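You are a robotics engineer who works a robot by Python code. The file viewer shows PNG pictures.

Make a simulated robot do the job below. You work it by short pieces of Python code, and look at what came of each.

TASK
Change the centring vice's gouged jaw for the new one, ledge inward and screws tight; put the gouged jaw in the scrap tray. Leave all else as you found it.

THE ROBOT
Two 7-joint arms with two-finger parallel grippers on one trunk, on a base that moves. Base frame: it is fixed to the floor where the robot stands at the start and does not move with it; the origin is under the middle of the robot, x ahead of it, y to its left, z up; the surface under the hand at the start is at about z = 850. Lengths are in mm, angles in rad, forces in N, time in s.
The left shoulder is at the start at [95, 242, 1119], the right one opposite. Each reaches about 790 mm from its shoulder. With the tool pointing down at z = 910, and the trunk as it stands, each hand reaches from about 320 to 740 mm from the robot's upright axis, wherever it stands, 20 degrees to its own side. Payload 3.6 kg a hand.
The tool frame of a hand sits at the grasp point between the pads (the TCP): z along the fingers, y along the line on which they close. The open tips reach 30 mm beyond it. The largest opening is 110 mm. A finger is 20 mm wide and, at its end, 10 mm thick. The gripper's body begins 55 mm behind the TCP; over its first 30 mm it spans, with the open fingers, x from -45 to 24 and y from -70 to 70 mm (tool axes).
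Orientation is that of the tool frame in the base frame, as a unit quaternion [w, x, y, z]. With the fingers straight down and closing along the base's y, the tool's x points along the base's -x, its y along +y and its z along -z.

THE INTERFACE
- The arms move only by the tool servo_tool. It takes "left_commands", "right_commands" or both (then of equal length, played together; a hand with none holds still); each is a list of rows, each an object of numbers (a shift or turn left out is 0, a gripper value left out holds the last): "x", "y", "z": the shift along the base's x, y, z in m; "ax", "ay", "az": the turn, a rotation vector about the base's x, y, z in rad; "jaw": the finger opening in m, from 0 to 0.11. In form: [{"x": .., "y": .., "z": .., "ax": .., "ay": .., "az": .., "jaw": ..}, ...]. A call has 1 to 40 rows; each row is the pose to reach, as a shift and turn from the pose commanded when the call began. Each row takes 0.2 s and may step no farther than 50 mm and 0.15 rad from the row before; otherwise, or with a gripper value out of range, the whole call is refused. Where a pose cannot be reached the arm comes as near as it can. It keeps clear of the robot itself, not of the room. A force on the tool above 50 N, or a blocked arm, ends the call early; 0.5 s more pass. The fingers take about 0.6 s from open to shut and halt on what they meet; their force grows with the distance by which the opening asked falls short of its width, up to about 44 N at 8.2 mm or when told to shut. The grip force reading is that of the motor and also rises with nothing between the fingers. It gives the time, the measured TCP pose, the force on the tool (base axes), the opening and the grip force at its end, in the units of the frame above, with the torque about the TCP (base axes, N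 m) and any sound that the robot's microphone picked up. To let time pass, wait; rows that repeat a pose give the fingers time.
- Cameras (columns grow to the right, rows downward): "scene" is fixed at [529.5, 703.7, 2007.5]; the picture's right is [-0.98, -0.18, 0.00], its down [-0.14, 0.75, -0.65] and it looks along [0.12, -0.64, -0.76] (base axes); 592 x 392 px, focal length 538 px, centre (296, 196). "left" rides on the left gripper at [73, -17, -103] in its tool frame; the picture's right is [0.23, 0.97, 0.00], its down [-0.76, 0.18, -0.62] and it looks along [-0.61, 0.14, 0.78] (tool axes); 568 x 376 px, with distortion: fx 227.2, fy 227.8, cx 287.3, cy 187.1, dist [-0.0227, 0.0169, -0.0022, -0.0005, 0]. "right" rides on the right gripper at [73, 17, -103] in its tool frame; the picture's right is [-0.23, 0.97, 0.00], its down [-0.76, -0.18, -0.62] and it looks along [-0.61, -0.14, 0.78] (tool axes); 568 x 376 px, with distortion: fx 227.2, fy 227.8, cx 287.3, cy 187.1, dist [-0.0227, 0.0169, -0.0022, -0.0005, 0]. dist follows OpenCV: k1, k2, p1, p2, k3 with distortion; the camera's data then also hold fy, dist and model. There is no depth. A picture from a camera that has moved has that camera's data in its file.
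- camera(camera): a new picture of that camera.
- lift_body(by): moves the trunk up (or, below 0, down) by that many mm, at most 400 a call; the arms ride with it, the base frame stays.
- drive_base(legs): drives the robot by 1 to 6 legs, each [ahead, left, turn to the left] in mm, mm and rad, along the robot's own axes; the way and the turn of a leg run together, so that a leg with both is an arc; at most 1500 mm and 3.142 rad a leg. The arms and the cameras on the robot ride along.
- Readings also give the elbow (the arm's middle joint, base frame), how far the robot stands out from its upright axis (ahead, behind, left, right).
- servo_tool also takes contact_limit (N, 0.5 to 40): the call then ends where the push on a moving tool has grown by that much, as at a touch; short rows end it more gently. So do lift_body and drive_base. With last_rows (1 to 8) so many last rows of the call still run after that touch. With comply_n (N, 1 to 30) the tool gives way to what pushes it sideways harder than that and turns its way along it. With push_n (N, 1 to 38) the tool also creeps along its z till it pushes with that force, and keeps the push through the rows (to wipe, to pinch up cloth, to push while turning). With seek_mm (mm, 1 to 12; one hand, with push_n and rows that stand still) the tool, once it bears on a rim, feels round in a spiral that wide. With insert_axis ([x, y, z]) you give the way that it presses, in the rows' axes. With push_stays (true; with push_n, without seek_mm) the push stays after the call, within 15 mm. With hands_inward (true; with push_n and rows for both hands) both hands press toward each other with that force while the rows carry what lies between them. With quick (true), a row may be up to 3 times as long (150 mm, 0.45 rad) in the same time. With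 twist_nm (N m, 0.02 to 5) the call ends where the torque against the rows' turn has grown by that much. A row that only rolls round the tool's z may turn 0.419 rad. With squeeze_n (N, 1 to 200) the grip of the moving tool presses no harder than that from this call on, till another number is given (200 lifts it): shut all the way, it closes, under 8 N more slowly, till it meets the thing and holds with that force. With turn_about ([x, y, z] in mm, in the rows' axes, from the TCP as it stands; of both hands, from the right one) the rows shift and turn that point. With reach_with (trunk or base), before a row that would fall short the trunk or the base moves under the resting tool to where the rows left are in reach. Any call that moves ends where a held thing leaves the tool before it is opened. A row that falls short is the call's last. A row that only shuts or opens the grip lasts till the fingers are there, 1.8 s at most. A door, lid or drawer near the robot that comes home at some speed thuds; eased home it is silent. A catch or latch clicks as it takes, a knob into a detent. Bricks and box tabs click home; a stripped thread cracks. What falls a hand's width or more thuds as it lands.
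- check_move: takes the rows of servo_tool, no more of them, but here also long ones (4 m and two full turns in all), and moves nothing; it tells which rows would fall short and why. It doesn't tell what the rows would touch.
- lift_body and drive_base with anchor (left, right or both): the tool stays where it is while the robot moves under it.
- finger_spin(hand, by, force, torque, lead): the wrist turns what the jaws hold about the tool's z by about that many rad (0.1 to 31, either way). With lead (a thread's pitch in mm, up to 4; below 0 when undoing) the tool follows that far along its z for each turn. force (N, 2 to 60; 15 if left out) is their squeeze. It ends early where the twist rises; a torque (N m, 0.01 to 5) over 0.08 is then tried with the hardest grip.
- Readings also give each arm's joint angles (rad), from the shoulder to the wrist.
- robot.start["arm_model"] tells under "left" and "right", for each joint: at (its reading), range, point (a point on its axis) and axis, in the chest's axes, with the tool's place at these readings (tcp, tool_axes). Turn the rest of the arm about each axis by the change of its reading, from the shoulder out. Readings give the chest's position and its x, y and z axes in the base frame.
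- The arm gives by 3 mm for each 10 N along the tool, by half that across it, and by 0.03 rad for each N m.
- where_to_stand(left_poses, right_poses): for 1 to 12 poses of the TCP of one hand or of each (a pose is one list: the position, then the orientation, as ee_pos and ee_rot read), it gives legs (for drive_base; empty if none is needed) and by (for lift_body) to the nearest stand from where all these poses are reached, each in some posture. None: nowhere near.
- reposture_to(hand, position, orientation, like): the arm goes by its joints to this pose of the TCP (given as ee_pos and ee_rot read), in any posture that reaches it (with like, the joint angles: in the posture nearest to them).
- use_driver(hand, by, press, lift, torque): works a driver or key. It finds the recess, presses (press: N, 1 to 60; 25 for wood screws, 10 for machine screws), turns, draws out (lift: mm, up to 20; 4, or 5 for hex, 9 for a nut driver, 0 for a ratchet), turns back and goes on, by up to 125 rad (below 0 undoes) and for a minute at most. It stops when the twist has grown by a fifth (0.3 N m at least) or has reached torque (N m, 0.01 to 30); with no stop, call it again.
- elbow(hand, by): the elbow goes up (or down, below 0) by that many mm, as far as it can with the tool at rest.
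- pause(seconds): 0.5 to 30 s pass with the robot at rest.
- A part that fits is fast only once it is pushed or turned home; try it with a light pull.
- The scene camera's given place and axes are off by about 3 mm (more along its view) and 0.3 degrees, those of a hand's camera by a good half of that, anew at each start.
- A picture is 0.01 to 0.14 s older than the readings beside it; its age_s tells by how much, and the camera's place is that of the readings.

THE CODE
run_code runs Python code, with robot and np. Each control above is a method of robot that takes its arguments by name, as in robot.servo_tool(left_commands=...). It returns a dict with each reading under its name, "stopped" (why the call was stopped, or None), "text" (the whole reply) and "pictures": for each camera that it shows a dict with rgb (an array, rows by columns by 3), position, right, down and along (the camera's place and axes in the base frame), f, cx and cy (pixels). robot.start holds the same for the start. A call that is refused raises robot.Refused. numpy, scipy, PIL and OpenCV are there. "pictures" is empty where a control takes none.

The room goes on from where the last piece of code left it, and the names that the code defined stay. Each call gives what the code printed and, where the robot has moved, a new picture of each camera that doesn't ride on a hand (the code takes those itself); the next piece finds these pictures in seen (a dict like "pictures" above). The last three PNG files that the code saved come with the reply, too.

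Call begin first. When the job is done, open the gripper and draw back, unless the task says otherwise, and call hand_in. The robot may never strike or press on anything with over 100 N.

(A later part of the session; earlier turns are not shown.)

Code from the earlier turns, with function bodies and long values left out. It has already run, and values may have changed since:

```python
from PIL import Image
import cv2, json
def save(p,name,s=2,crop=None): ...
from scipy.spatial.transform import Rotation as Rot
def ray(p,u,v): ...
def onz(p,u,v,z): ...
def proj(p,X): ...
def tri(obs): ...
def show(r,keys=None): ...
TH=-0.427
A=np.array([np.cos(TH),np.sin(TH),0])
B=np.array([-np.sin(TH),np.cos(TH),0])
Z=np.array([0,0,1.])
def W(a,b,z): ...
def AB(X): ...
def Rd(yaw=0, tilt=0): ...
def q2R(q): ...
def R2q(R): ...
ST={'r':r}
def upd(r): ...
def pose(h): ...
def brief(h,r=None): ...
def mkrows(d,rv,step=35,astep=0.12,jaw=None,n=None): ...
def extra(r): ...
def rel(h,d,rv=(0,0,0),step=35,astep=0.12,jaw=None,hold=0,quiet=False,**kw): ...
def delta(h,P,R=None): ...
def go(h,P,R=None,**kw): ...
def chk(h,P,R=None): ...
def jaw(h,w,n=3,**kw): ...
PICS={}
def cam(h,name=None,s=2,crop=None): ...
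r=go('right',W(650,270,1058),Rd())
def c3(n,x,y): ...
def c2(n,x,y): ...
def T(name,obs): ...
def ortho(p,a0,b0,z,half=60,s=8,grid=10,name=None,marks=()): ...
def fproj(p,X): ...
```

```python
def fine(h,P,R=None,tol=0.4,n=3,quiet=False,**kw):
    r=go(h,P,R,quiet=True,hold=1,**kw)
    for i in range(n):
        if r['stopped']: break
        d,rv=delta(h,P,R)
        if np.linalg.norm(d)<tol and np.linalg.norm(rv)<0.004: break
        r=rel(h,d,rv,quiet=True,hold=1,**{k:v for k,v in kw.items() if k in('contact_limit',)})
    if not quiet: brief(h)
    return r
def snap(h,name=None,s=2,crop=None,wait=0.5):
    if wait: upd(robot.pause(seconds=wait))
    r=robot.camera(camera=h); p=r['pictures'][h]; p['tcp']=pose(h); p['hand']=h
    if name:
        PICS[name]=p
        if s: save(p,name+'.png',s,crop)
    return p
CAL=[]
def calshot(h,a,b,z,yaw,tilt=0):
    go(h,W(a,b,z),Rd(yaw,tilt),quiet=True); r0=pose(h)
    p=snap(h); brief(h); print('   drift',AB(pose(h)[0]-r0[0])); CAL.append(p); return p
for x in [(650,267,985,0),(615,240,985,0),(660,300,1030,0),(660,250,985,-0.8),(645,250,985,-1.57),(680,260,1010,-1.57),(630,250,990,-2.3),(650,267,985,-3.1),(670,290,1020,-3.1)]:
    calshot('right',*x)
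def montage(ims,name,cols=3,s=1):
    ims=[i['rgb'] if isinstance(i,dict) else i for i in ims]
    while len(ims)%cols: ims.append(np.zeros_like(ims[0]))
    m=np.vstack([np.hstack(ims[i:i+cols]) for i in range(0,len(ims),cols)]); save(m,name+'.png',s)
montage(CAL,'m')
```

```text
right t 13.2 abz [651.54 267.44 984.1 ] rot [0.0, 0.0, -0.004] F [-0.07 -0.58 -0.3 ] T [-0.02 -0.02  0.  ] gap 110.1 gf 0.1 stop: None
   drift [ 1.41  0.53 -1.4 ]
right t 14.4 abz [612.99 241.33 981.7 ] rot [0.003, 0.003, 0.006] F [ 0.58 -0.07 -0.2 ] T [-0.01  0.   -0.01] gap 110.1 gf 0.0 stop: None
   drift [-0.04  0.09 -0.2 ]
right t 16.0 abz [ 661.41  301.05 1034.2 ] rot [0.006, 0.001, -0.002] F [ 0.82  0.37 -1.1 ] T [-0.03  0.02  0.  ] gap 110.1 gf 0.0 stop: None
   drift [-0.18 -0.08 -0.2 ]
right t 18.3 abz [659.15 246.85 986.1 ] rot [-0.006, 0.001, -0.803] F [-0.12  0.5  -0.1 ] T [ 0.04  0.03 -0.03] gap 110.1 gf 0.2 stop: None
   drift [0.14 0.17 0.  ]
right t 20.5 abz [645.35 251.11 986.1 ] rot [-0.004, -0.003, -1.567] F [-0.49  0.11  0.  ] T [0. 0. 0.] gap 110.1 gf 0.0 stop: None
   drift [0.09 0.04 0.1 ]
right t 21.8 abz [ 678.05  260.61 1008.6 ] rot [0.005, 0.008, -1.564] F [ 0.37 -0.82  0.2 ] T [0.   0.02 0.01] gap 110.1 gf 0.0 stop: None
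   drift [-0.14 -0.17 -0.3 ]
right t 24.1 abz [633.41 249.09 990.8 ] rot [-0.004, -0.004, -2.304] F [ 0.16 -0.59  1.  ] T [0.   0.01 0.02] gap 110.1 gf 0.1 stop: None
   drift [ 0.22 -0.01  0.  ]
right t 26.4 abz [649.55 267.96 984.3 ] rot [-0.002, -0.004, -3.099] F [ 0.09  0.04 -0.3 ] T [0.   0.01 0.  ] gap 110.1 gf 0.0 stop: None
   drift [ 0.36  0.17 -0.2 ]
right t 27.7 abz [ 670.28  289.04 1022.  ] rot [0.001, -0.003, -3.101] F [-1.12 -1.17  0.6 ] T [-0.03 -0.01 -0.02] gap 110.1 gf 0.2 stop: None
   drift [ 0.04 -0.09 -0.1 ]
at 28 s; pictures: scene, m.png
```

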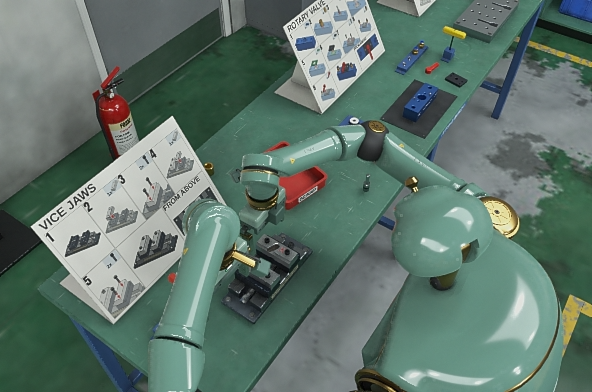

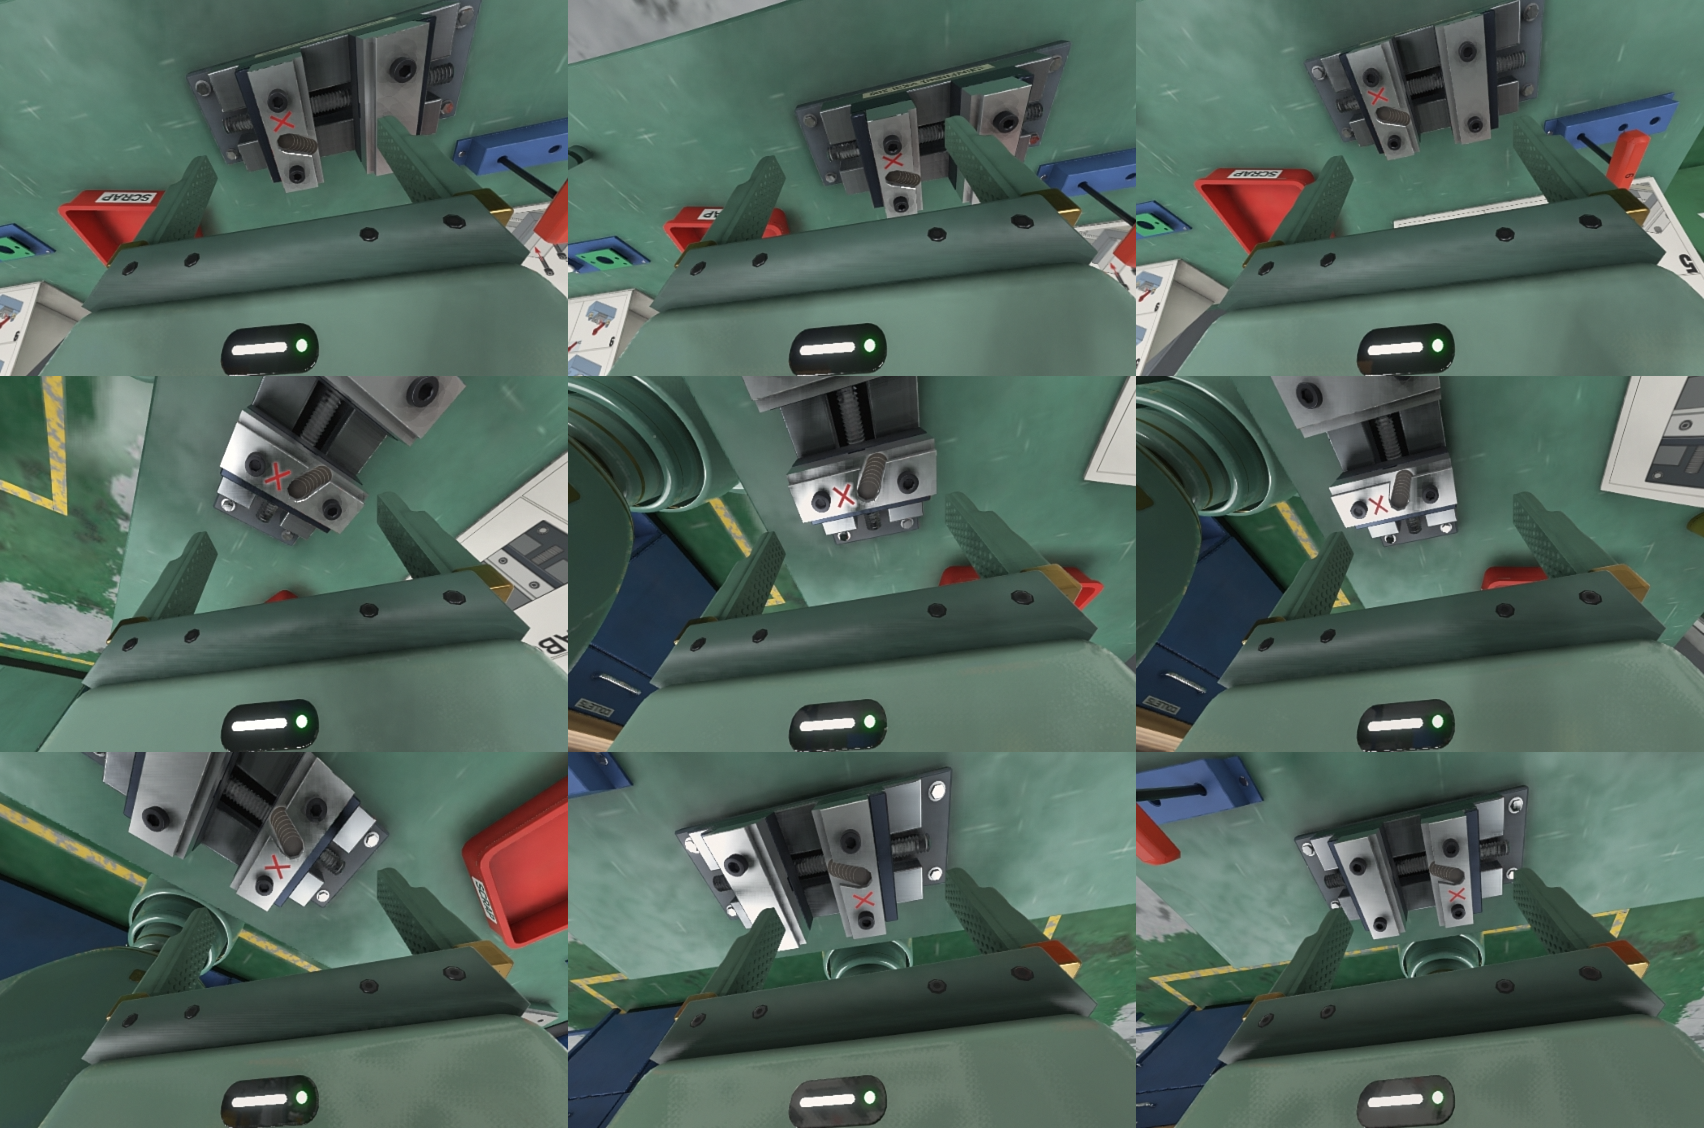

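```python
from scipy.optimize import least_squares
def findX(p,a0=640,b0=267,z=933):
    for it in range(2):
        im=ortho(p,a0,b0,z,half=11,s=8,grid=0).astype(float)
        red=im[...,0]-(im[...,1]+im[...,2])/2
        w=np.clip(red-0.35*red.max(),0,0.35*red.max())
        yy,xx=np.indices(w.shape); y=(w*yy).sum()/w.sum()+.5; x=(w*xx).sum()/w.sum()+.5
        a0,b0=a0+11-y/8,b0+11-x/8
    return fproj(p,W(a0,b0,z))[0],(a0,b0)
XO=[findX(p) for p in CAL]
for x in XO: print(x[0],np.round(x[1],2))
def corr(p,c):
    Rc=np.stack([p['right'],p['down'],p['along']],1)
    U,_,Vt=np.linalg.svd(Rc);Rc=U@Vt
    q=dict(p); q['position']=p['position']+Rc@c[:3]
    Rn=Rc@Rot.from_rotvec(c[3:6]).as_matrix()
    q['right'],q['down'],q['along']=Rn.T
    return q
def res(x):
    return np.concatenate([(fproj(corr(p,x[3:]),x[:3])[0]-o[0])/0.4 for p,o in zip(CAL,XO)]+[x[3:6]/1.5,x[6:9]/0.004])
s=least_squares(res,np.r_[W(640,267,933),np.zeros(6)])
print(AB(s.x[:3]),s.x[3:6],s.x[6:]*1000);print((s.fun[:-6]*0.4).reshape(-1,2))
print(np.sqrt(np.diag(np.linalg.inv(s.jac.T@s.jac))))
CC={'right':s.x[3:].copy()}
ZX=s.x[2]
montage([ortho(corr(p,CC['right']),654,267,ZX+8,half=(55,25),s=6) for p in CAL],'m',5)
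```

```text
[282.71 122.45] [640.92 265.99]
[324.88 161.67] [642.97 267.18]
[242.27  96.66] [640.95 265.86]
[277.95 101.19] [642.28 265.75]
[276.39 120.08] [641.19 262.92]
[242.85 129.08] [640.61 263.97]
[277.39 114.73] [639.32 261.95]
[295.87 148.03] [637.55 262.49]
[320.88 142.84] [635.79 263.53]
[639.47 264.85 936.46] [-2.69  0.62  0.48] [ 4.37  4.62 -6.43]
[[ 1.07  0.39]
 [-0.3  -0.4 ]
 [ 0.28 -0.33]
 [-1.02  0.53]
 [-0.03 -0.2 ]
 [ 0.16  0.87]
 [-0.27 -0.7 ]
 [-0.58  0.71]
 [ 0.81 -1.03]]
[0.13 0.12 1.69 0.54 1.04 1.22 0.   0.   0.  ]
at 28 s; pictures: m.png
```

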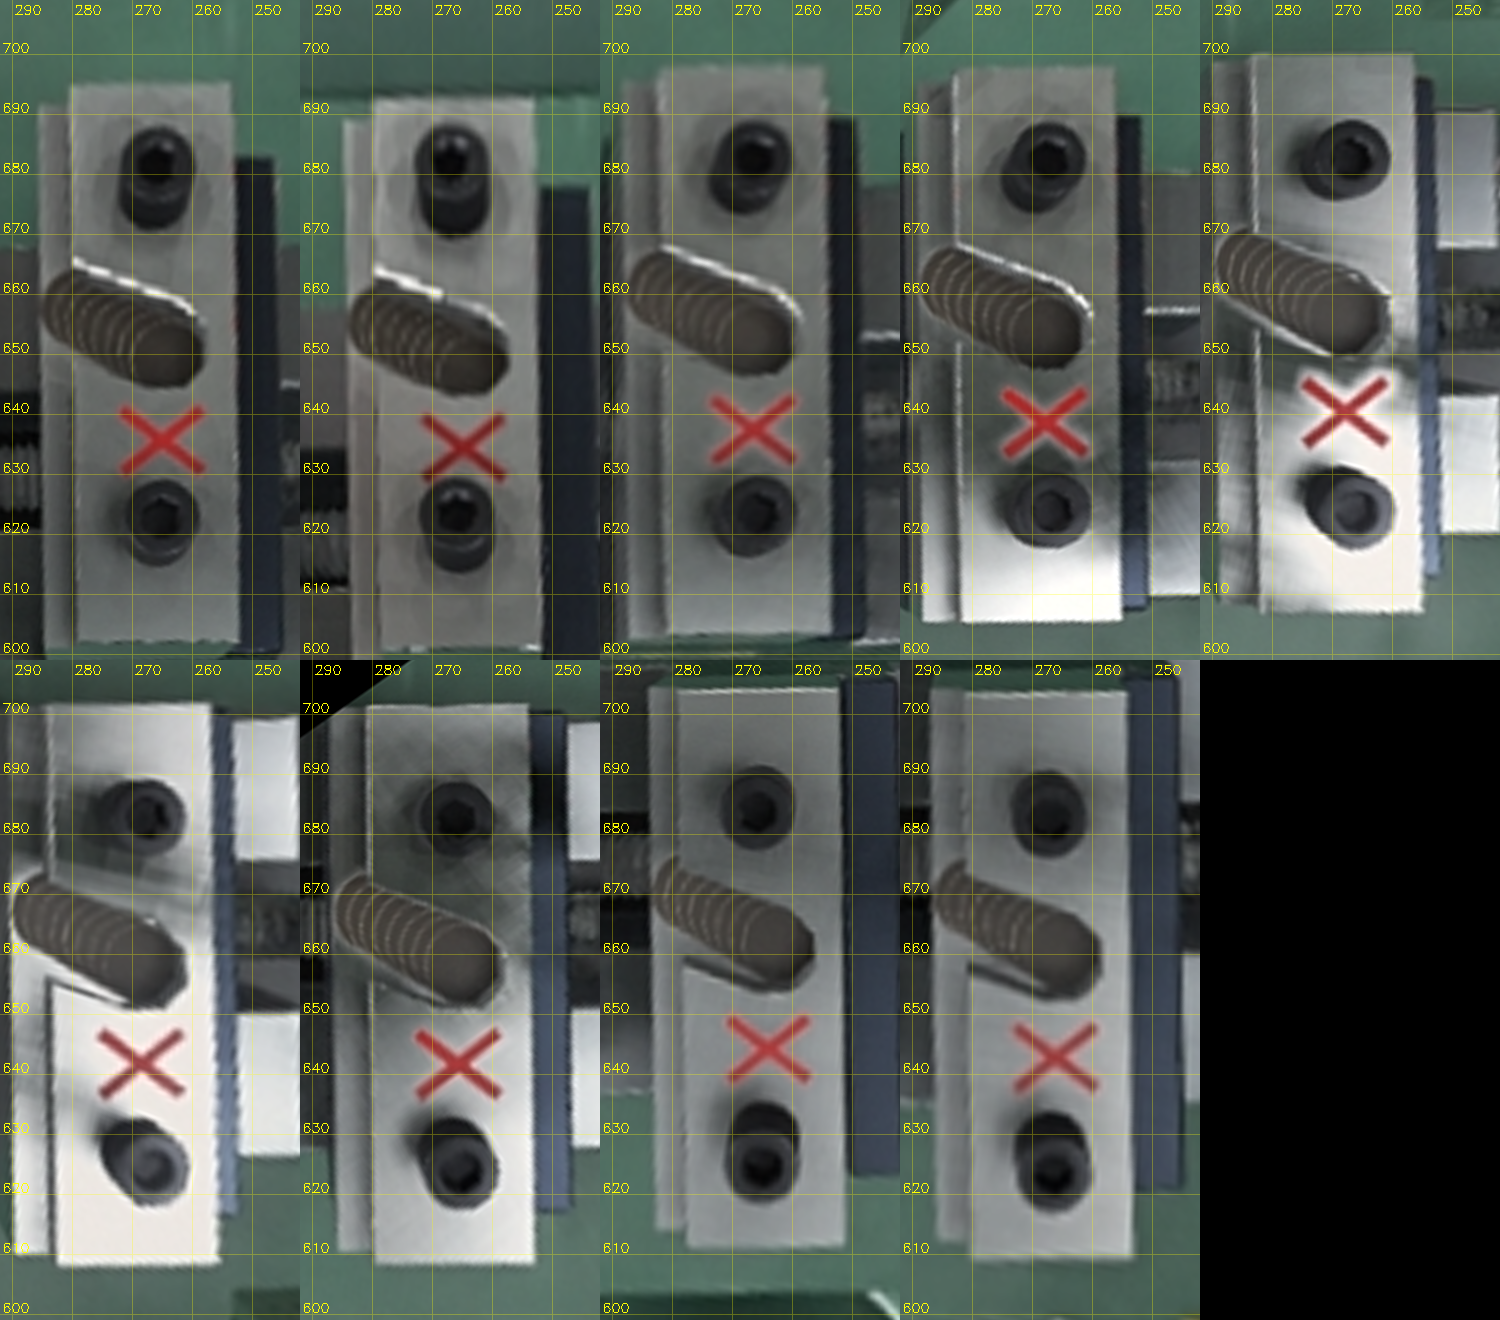

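```python
go('right',W(640,150,1060),Rd(-1.5),quiet=True)
go('right',W(620,50,1060),Rd(0))
chk('right',W(620,-170,1020),Rd(0))
go('right',W(620,-170,1020),Rd(0)); snap('right','n1')
print(ST['r']['left_joint angles'])
for x in [(650,267,985,0),(640,267,985,1.57),(640,267,985,-1.57),(640,267,985,3.1)]:
    r=robot.where_to_stand(left_poses=[list(map(float,W(*x[:3])))+R2q(Rd(x[3]))]); print(r['text'])
go('left',W(650,267,1060),Rd(0))
```

```text
right t 33.7 abz [ 619.84   49.77 1061.1 ] rot [0.003, -0.005, -0.0] F [0.46 0.43 0.  ] T [-0.01 -0.   -0.01] gap 110.1 gf 0.0 stop: None
  >> right joints allow a turn about the tool's z of: [6.283, -0.175]
right hand would fall short: row 3, 4, 5, 6, 7 (row 3: joint 3, 7 at its end (1 is at the shoulder); short by 21.0 mm and 0.0 rad; another posture of the arm reaches the last pose; with reach_with the robot looks for a place from which the rows are in reach)
right t 34.9 abz [ 619.93  -20.94 1046.3 ] rot [0.004, -0.009, -0.0] F [0.02 0.67 0.6 ] T [ 0.01  0.06 -0.02] gap 110.1 gf 0.0 stop: None
  >> right hand out of reach, approached as far as the arm can: row 3 (row 3: joint 3, 7 at its end (1 is at the shoulder); short by 22.0 mm and 0.0 rad) | right joints allow a turn about the tool's z of: [5.934, 0.0]
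[2.409, 0.737, -1.7, 1.855, 2.834, -2.136, 1.868]
legs: [[75.0, 0.0, 0.0]]
by: 0.0
legs: []
by: -100.0
legs: []
by: -100.0
legs: []
by: -100.0
left t 37.5 abz [ 648.83  268.08 1063.5 ] rot [0.0, 0.0, 0.006] F [ 0.47 -0.55 -0.6 ] T [0.   0.   0.02] gap 110.1 gf 0.2 stop: None
  >> left joints allow a turn about the tool's z of: [5.585, -1.396]
at 37 s; pictures: scene, n1.png
```

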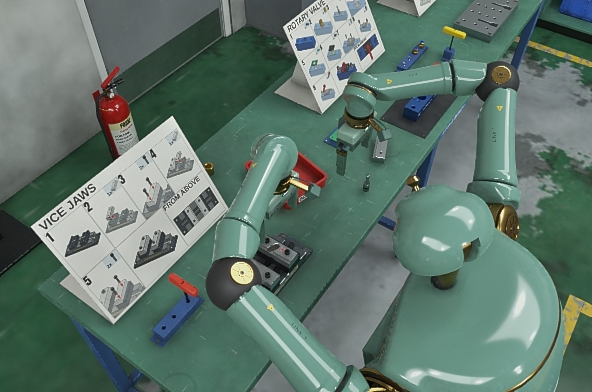

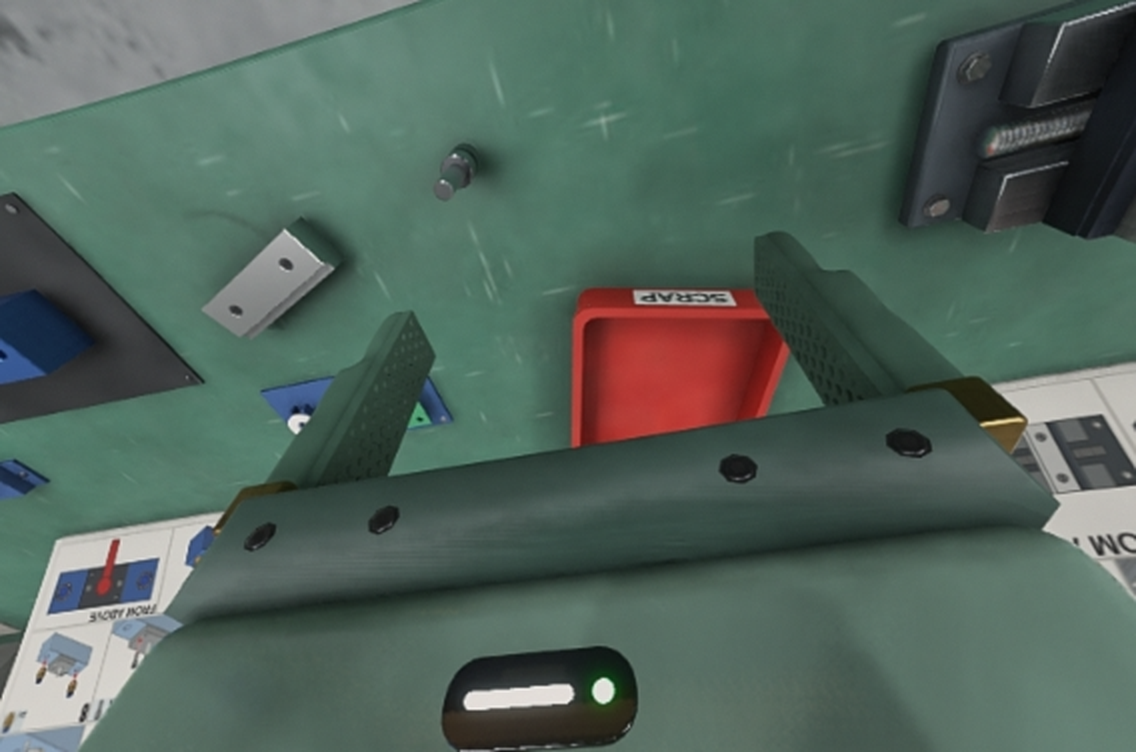

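```python
CALR=CAL; CAL=[]
for x in [(650,267,985,0),(615,290,985,0),(665,240,1020,0),(660,280,985,0.9),(655,260,985,-0.8),(645,250,985,-1.57),(680,260,1010,-1.57),(630,250,990,-2.3),(650,267,985,-3.0),(670,290,1015,-3.0)]:
    calshot('left',*x); extra(ST['r'])
CALL=CAL
montage(list(CAL),'m',4,0.8)
```

```text
left t 39.1 abz [651.51 265.34 984.1 ] rot [0.002, 0.002, -0.006] F [ 0.15 -0.81  0.2 ] T [-0.01  0.03 -0.01] gap 110.1 gf 0.0 stop: None
   drift [0.27 0.12 0.2 ]
left t 40.4 abz [615.14 290.21 982.4 ] rot [0.002, 0.0, -0.004] F [ 0.7  -0.34  0.8 ] T [0.   0.01 0.  ] gap 110.1 gf 0.0 stop: None
   drift [ 0.04 -0.09 -0.2 ]
left t 41.9 abz [ 665.79  239.98 1021.2 ] rot [-0.007, -0.004, 0.004] F [-0.33 -0.48 -0.3 ] T [-0.04 -0.04 -0.01] gap 110.1 gf 0.0 stop: None
   drift [-0.18 -0.08  0.  ]
left t 44.5 abz [660.48 280.63 984.8 ] rot [0.002, 0.0, 0.901] F [ 0.84  1.04 -0.7 ] T [ 0.01 -0.    0.  ] gap 110.1 gf 0.0 stop: None
   drift [-0.09 -0.04  0.  ]
left t 48.3 abz [653.91 258.85 984.8 ] rot [-0.0, 0.002, -0.793] F [ 0.45 -0.02  0.  ] T [ 0.    0.01 -0.05] gap 110.1 gf 0.1 stop: None
   drift [ 0.   0.  -0.3]
left t 50.6 abz [643.44 250.47 985.8 ] rot [-0.002, -0.0, -1.579] F [-0.36 -0.17  0.2 ] T [-0.02  0.01 -0.01] gap 110.1 gf 0.0 stop: None
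   drift [-0.05 -0.13 -0.1 ]
left t 51.9 abz [ 681.97  261.41 1010.9 ] rot [0.005, -0.001, -1.569] F [0.37 0.39 0.3 ] T [ 0.   -0.03 -0.01] gap 110.1 gf 0.2 stop: None
   drift [-0.12  0.5   0.5 ]
left t 54.1 abz [628.14 247.9  988.1 ] rot [-0.004, -0.004, -2.3] F [-0.54 -0.03  0.9 ] T [ 0.   -0.01 -0.01] gap 110.1 gf 0.1 stop: None
   drift [ 0.   0.  -0.3]
left t 57.0 abz [651.17 267.05 988.4 ] rot [0.003, 0.001, -3.0] F [-0.7   0.34 -0.3 ] T [-0.05 -0.02  0.01] gap 110.1 gf 0.2 stop: None
   drift [ 0.62 -0.16  0.5 ]
left t 58.4 abz [ 668.03  291.09 1013.2 ] rot [0.003, 0.001, -3.0] F [-0.8   0.07 -0.6 ] T [ 0.01 -0.04  0.01] gap 110.1 gf 0.0 stop: None
   drift [ 0.   0.  -0.2]
at 58 s; pictures: scene, m.png
```

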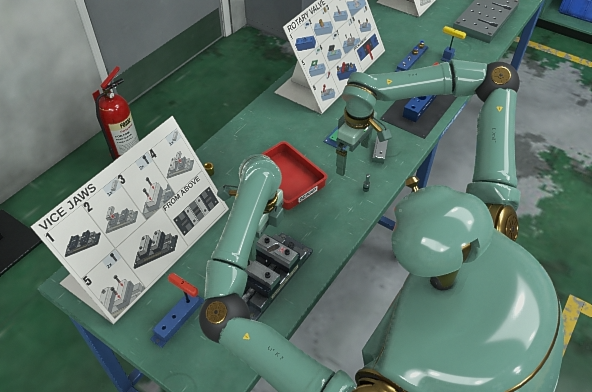

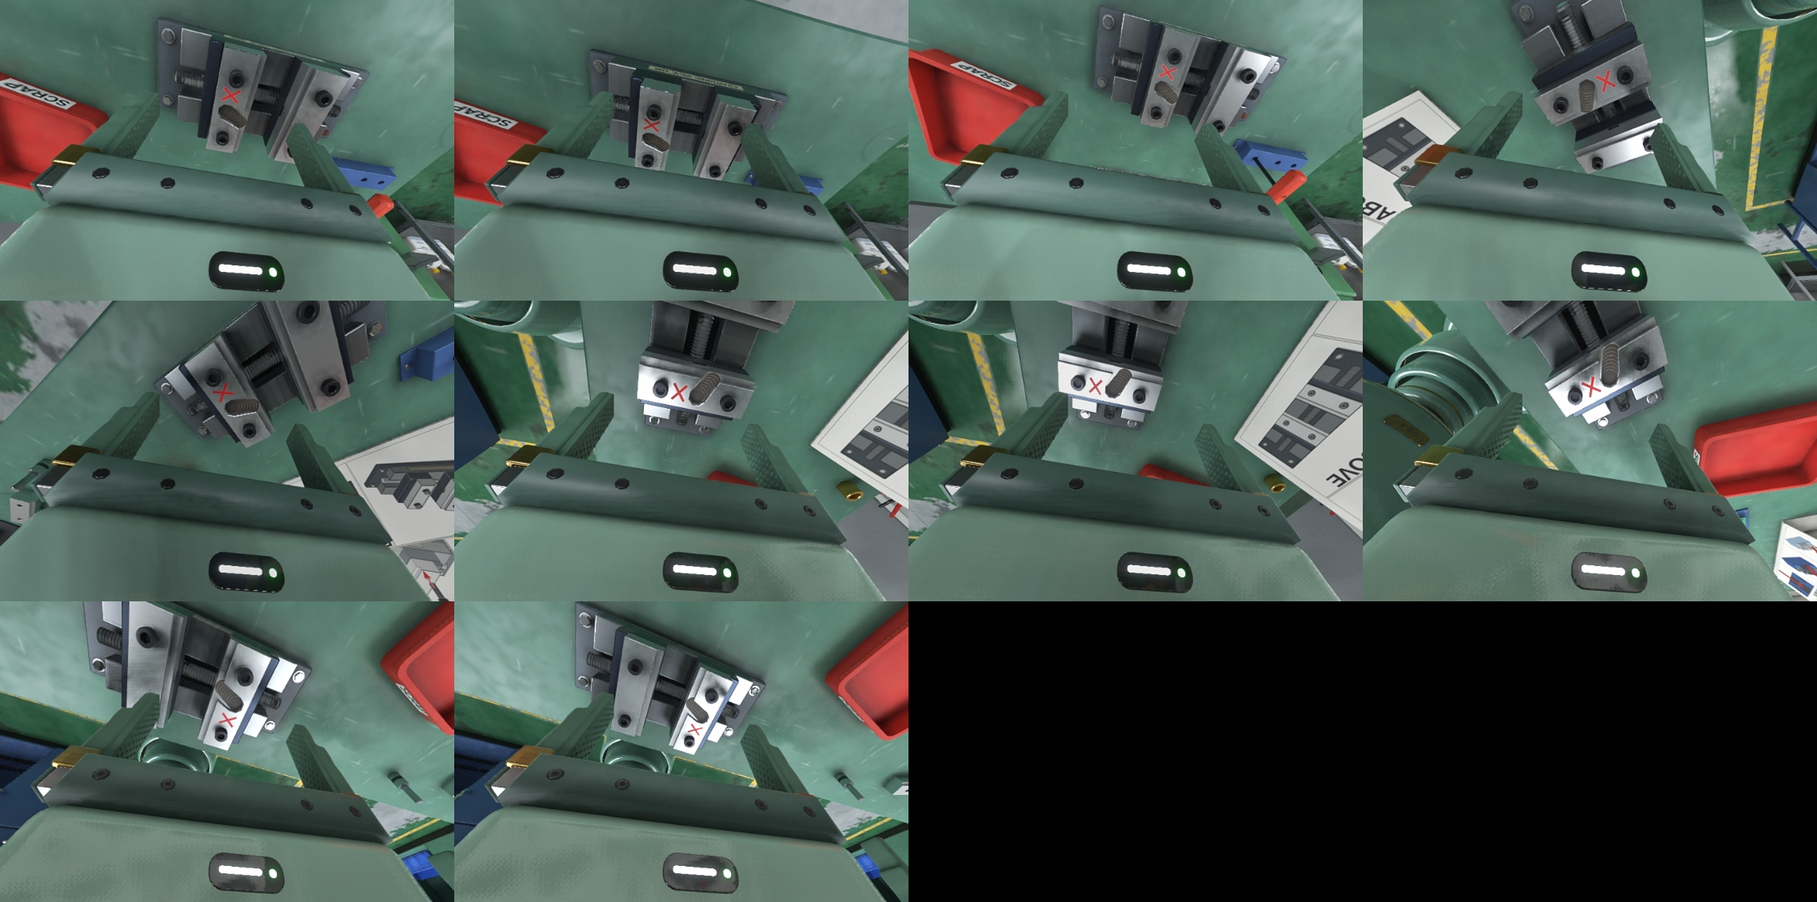

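```python
def fitcal(CALx,zfix=None):
    XO=[findX(p) for p in CALx]
    def res(x):
        return np.concatenate([(fproj(corr(p,x[3:]),x[:3])[0]-o[0])/0.6 for p,o in zip(CALx,XO)]+[x[3:6]/1.5,x[6:9]/0.004,[0 if zfix is None else (x[2]-zfix)/0.3]])
    s=least_squares(res,np.r_[W(640,267,933),np.zeros(6)])
    print(AB(s.x[:3]),s.x[3:6],s.x[6:]*1000);print((s.fun[:-7]*0.6).reshape(-1,2).T)
    return s.x
x=fitcal(CALL); CC['left']=x[3:].copy()
go('left',W(654,345,1000),Rd(0),jaw=0)
go('left',W(654,345,975),Rd(0))
r=rel('left',[0,0,-16],step=1,contact_limit=3)
r=upd(robot.pause(seconds=0.5)); brief('left')
pL=snap('left','t1',3,(130,0,480,230),wait=0)
```

```text
[639.38 263.97 934.86] [ 0.81 -0.06 -0.07] [-2.63  3.1   3.04]
[[ 0.51 -0.03  0.71 -0.12 -1.16 -0.47  0.71  0.31 -0.34  0.19]
 [-0.1   0.06  0.96 -0.34 -0.61  0.47  0.2  -0.56 -0.04  0.17]]
left t 63.7 abz [655.7  345.47 999.3 ] rot [0.002, 0.0, 0.002] F [-0.88 -0.73 -1.  ] T [0.01 0.   0.  ] gap 0.0 gf 34.0 stop: None
  >> left joints allow a turn about the tool's z of: [5.585, -1.745]
left t 64.3 abz [653.38 343.32 974.9 ] rot [0.003, 0.003, -0.002] F [-0.04  0.09  0.3 ] T [ 0.02 -0.    0.02] gap 0.0 gf 34.0 stop: None
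  >> left joints allow a turn about the tool's z of: [5.411, -1.745]
left t 67.6 abz [653.91 344.33 963.7 ] rot [0.002, 0.0, -0.002] F [-0.12  0.27  0.8 ] T [-0.02  0.01  0.02] gap 0.0 gf 33.9 stop: stopped in row 14 (left hand): the force on the tool changed by as much as was asked; the commanded pose now lies on the row's line, as far along as the tool got
  >> left joints allow a turn about the tool's z of: [5.411, -1.745] | stopped in row 14 (left hand): the force on the tool changed by as much as was asked; the commanded pose now lies on the row's line, as far along as the tool got
left t 68.1 abz [654.   344.37 963.7 ] rot [0.002, 0.0, -0.002] F [-0.34  0.5  -0.1 ] T [-0.04  0.01  0.  ] gap 0.0 gf 34.6 stop: None
at 68 s; pictures: scene, t1.png
```

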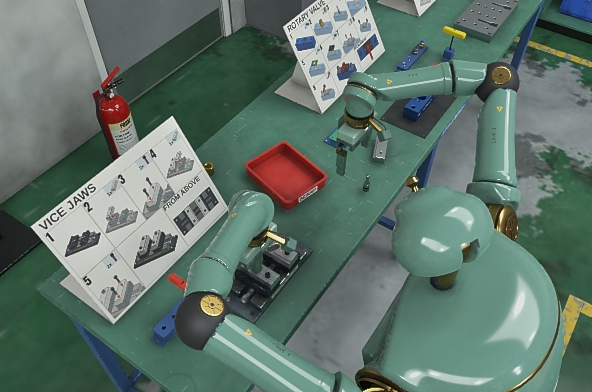

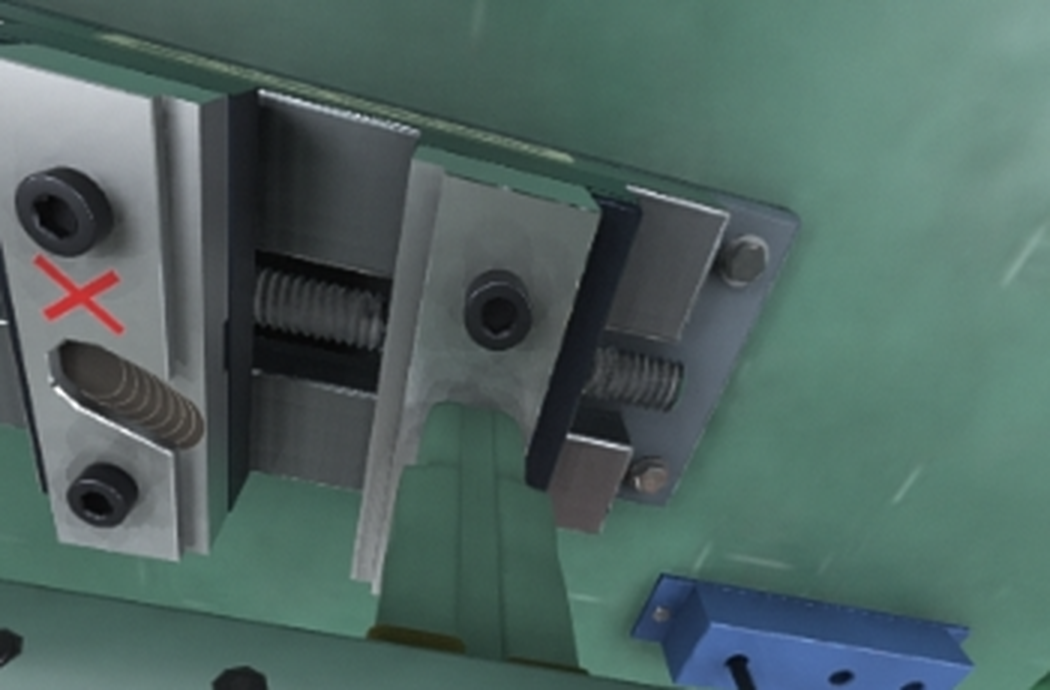

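```python
rel('left',[0,0,-1],hold=3)
rel('left',[0,0,60]); jaw('left',110,n=4)
ZJ=933.6
CC['left']=fitcal(CALL,ZJ+0.2)[3:].copy(); CC['right']=fitcal(CALR,ZJ+0.2)[3:].copy()
def C(p): return corr(p,CC[p['hand']])
montage([ortho(C(p),654,265,ZJ+8,half=(45,15),s=10,grid=5,marks=[(623.7,264.5,6.5),(683.7,265,6.5)]) for p in [CALL[i] for i in (0,2,3,5,7,8)]],'m',6)
montage([ortho(C(p),654,268,ZJ,half=(55,22),s=7,grid=5) for p in [CALL[i] for i in (0,2,3,5,7,8)]],'m2',6)
```

```text
left t 68.9 abz [653.8  343.84 963.3 ] rot [0.002, 0.0, -0.002] F [-0.84  0.39  3.1 ] T [-0.    0.01 -0.04] gap 0.0 gf 33.9 stop: None
  >> left joints allow a turn about the tool's z of: [5.411, -1.745]
left t 69.8 abz [ 653.78  344.38 1023.  ] rot [0.002, 0.0, -0.002] F [-0.39  0.37  0.2 ] T [ 0.   -0.03 -0.02] gap 0.0 gf 34.2 stop: None
  >> left joints allow a turn about the tool's z of: [5.585, -1.571]
left t 71.3 abz [ 654.01  344.59 1022.9 ] rot [-0.003, -0.003, -0.004] F [ 0.13 -0.05 -0.7 ] T [-0.01 -0.   -0.03] gap 109.8 gf 0.0 stop: None
  >> left joints allow a turn about the tool's z of: [5.585, -1.571]
[639.36 263.97 933.83] [ 0.8  -0.53  0.4 ] [-2.23  3.12  3.05]
[[ 0.5   0.04  0.64 -0.14 -1.16 -0.49  0.78  0.28 -0.33  0.16]
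 [-0.13 -0.04  1.   -0.32 -0.62  0.48  0.24 -0.52 -0.07  0.15]]
[639.42 264.9  933.87] [-2.3  -0.95  1.49] [ 3.09  1.76 -4.17]
[[ 1.06 -0.37  0.51 -1.11 -0.12  0.38 -0.39 -0.65  0.74]
 [ 0.36 -0.76 -0.17  0.64 -0.18  0.93 -0.59  0.62 -1.21]]
at 71 s; pictures: scene, m.png, m2.png
```

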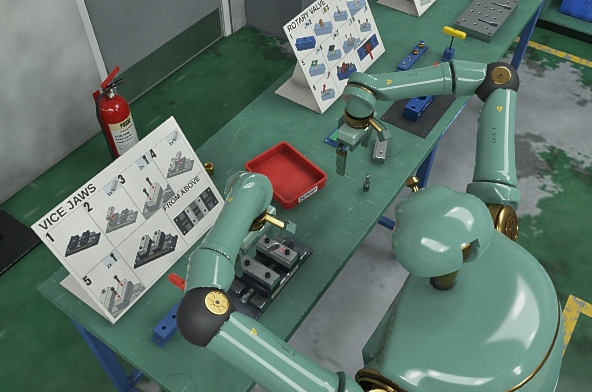

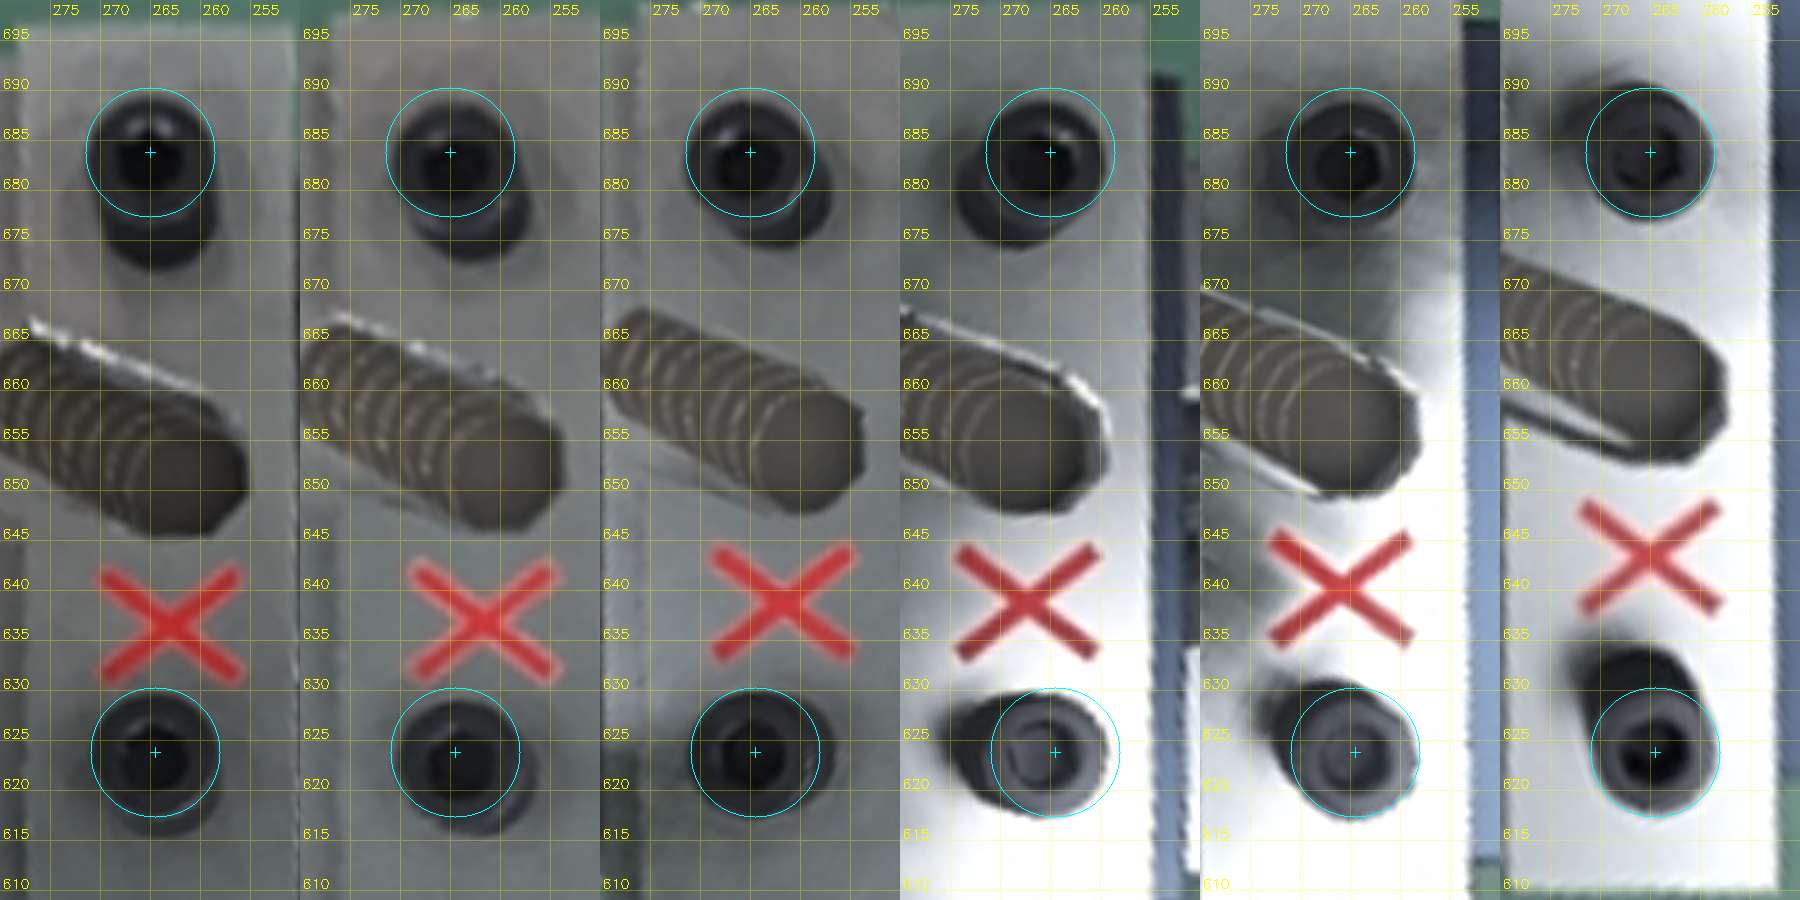

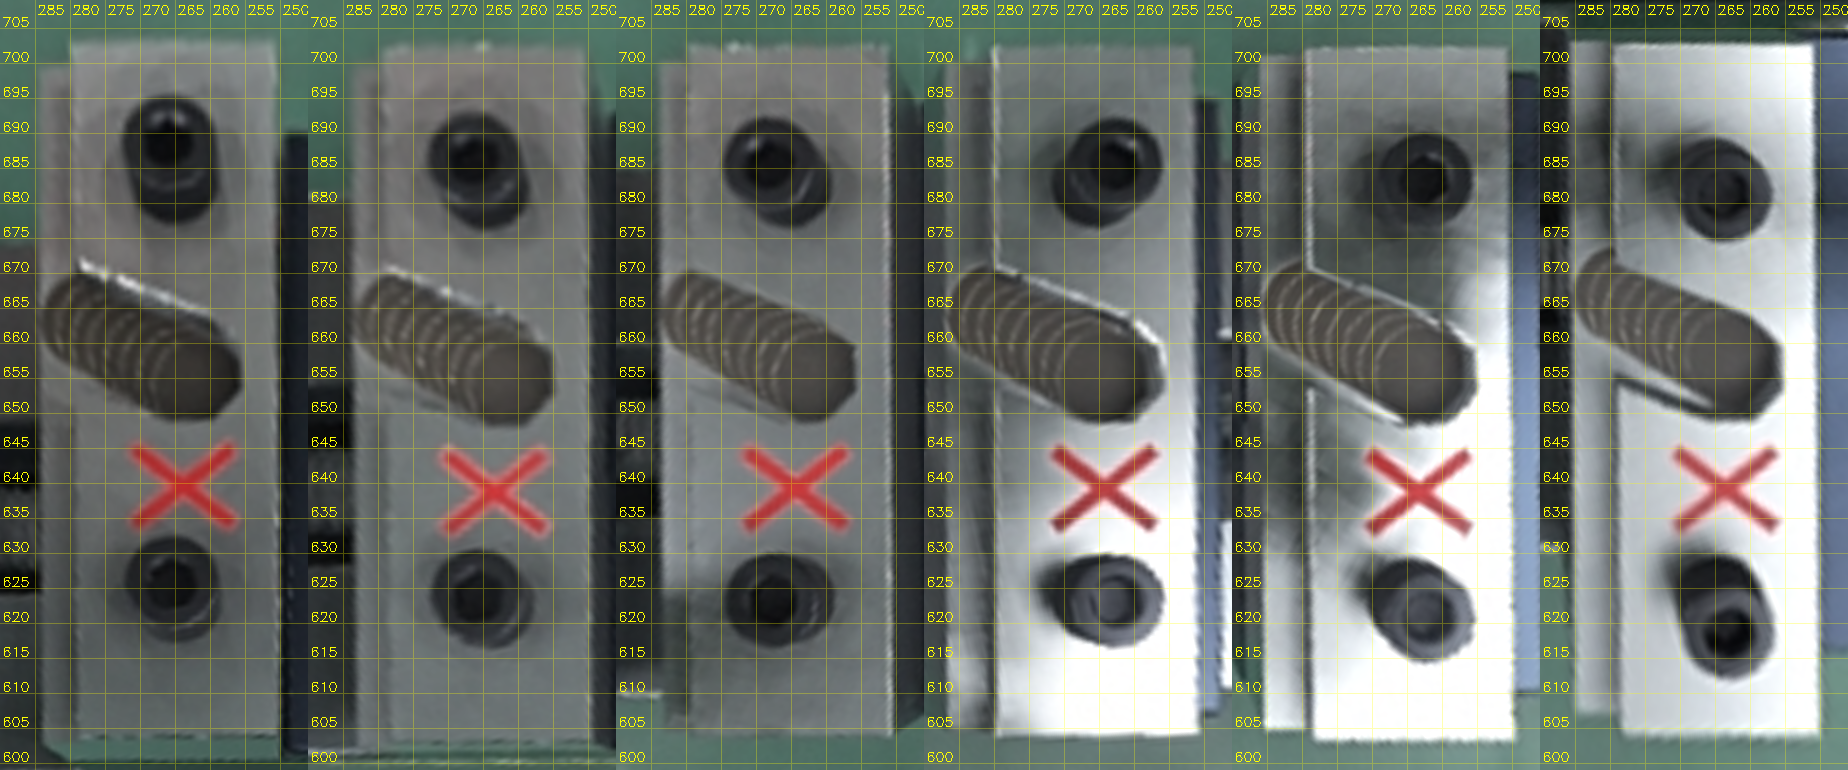

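```python
SN=np.array([623.4,264.9]);SF=np.array([683.0,265.2])
go('left',W(680,420,1080),Rd(0),quiet=True)
go('left',W(750,485,1070),Rd(0)); snap('left','k2')
go('left',W(740,550,1060),Rd(0)); snap('left','k3')
go('left',W(750,470,1070),Rd(-1.2)); snap('left','k4')
```

```text
left t 73.4 abz [ 750.97  484.51 1070.6 ] rot [0.001, 0.004, -0.002] F [ 0.01 -0.98 -0.2 ] T [ 0.03 -0.01 -0.01] gap 109.8 gf 0.1 stop: None
  >> left joints allow a turn about the tool's z of: [5.061, -1.92]
left t 74.7 abz [ 740.19  551.68 1059.9 ] rot [-0.002, -0.002, 0.008] F [-0.22  0.23  0.2 ] T [ 0.02 -0.01  0.02] gap 109.8 gf 0.0 stop: None
  >> left joints allow a turn about the tool's z of: [4.887, -1.92]
left t 77.7 abz [ 752.02  470.38 1067.8 ] rot [-0.003, 0.004, -1.206] F [-0.07  0.41  0.2 ] T [-0.03 -0.03 -0.04] gap 109.8 gf 0.1 stop: None
  >> left joints allow a turn about the tool's z of: [3.84, -2.967]
at 78 s; pictures: scene, k2.png, k3.png, k4.png
```

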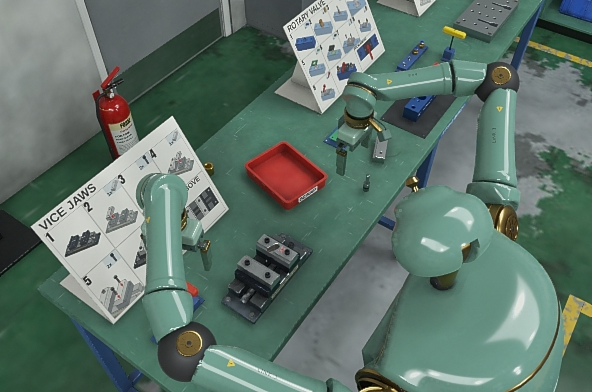

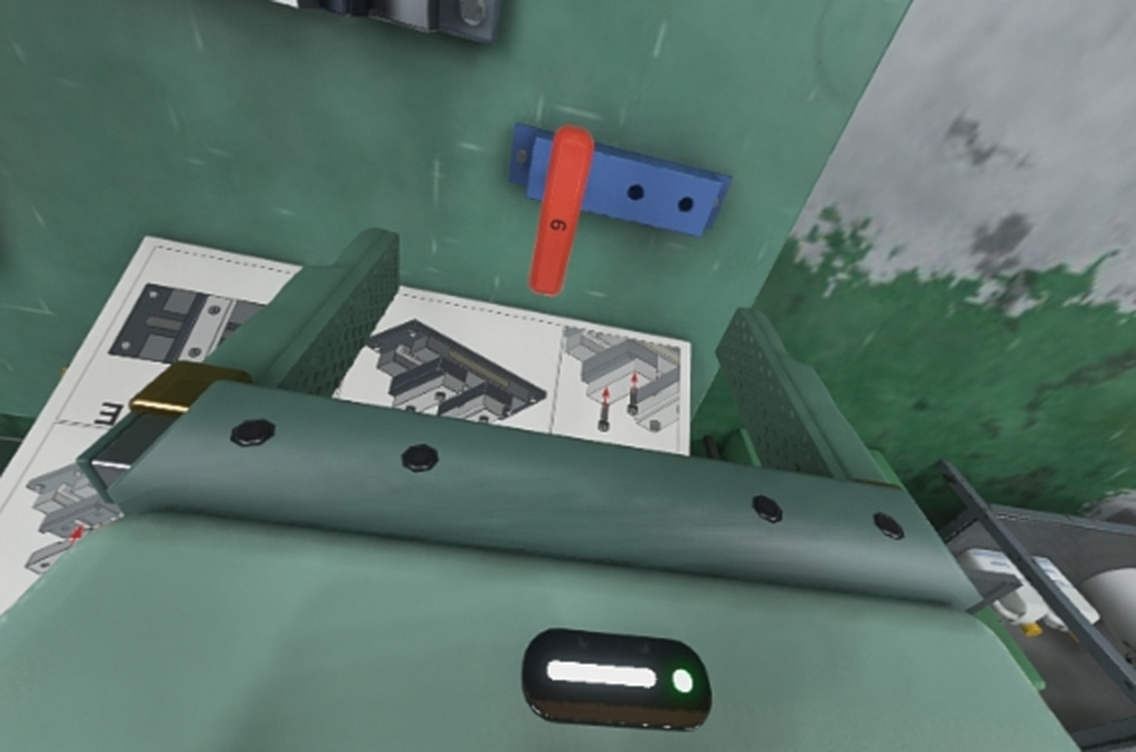

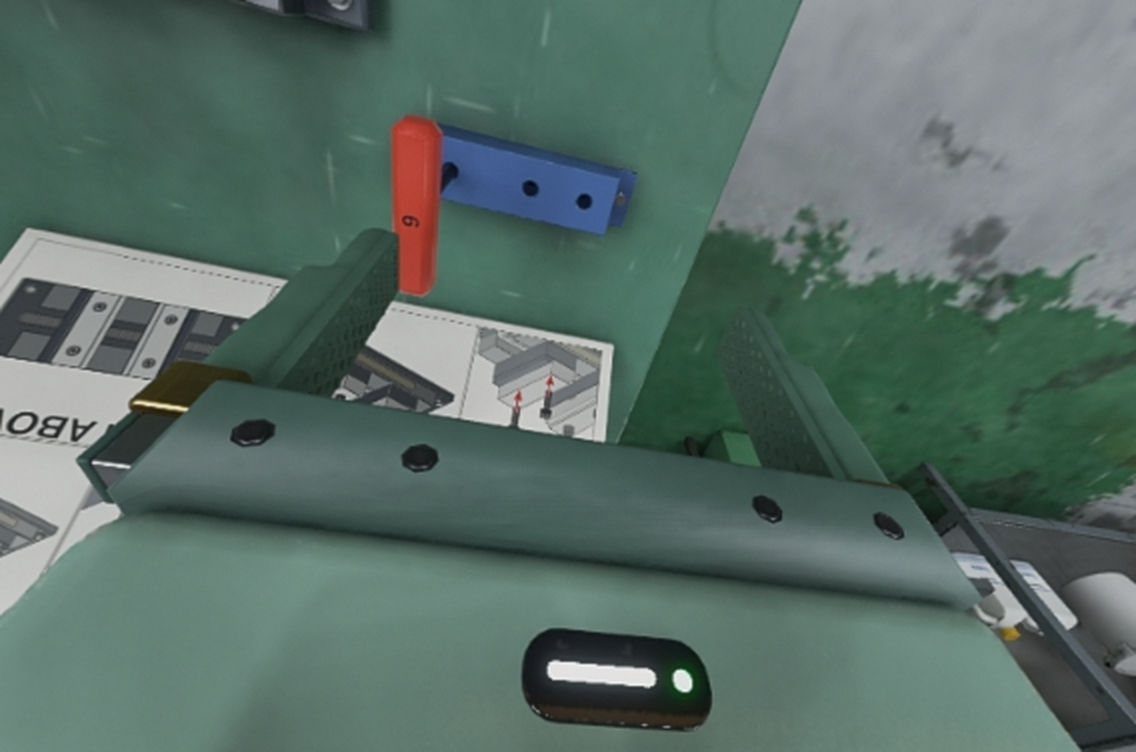

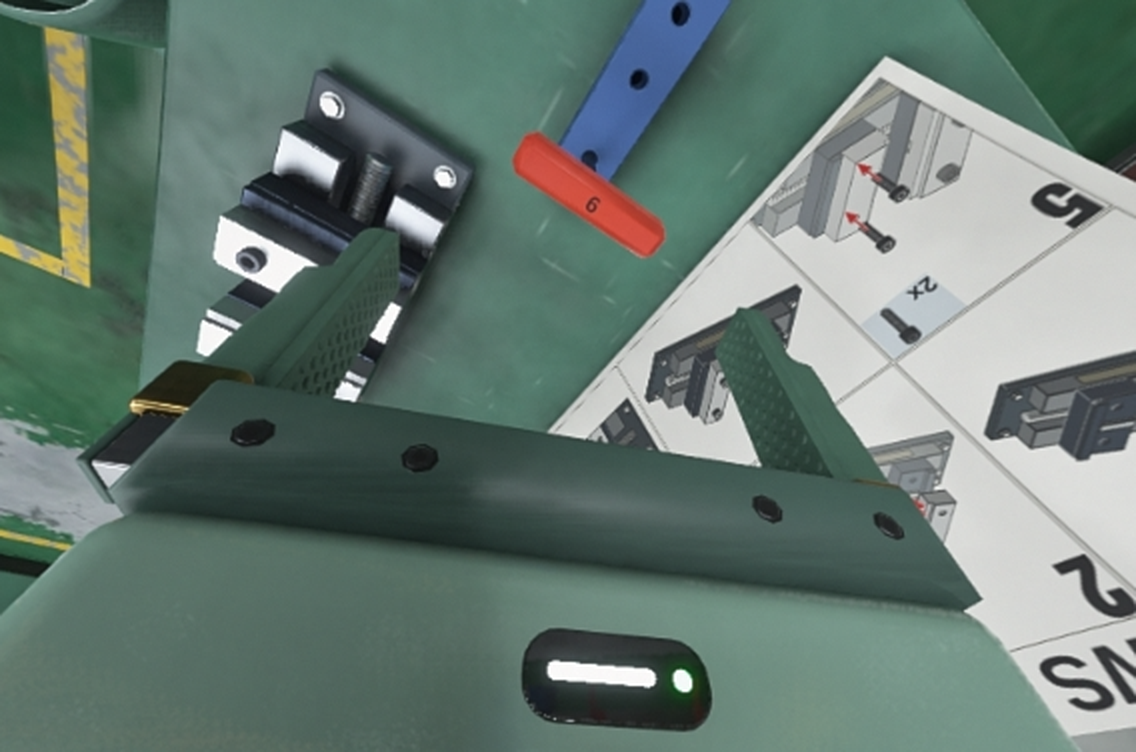

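```python
def d2(n,x,y): return (C(PICS[n]),x/2,y/2)
K6=T('six',[d2('k2',558,225),d2('k3',410,221),d2('k4',593,204)])
H1=T('h1',[d2('k2',635.5,192),d2('k3',530.5,188.5),d2('k4',639,79)])
H2=T('h2',[d2('k2',685.5,204),d2('k3',584.5,201.5),d2('k4',681,14)])
H0=T('h0',[d2('k3',451,171.5),d2('k4',590,159)])
montage([ortho(C(PICS[n]),AB(K6)[0],AB(K6)[1],K6[2],half=(55,25),s=8,grid=5) for n in('k2','k3','k4')],'m',3)
montage([ortho(C(PICS[n]),AB(H1)[0],AB(H1)[1]-5,H1[2],half=(22,70),s=8,grid=5) for n in('k2','k3','k4')],'m2',1)
```

```text
six [757.58 479.54 958.9 ] [[0.1, 0.5], [-0.1, -0.6], [0.1, 0.0]]
h1 [757.42 528.19 872.86] [[-0.0, 0.5], [-0.3, -0.6], [0.2, -0.3]]
h2 [757.47 562.41 872.37] [[-0.1, 0.5], [-0.3, -0.5], [0.3, -0.6]]
h0 [758.2  480.35 876.68] [[-0.5, -0.1], [0.3, -0.5]]
at 78 s; pictures: m.png, m2.png
```

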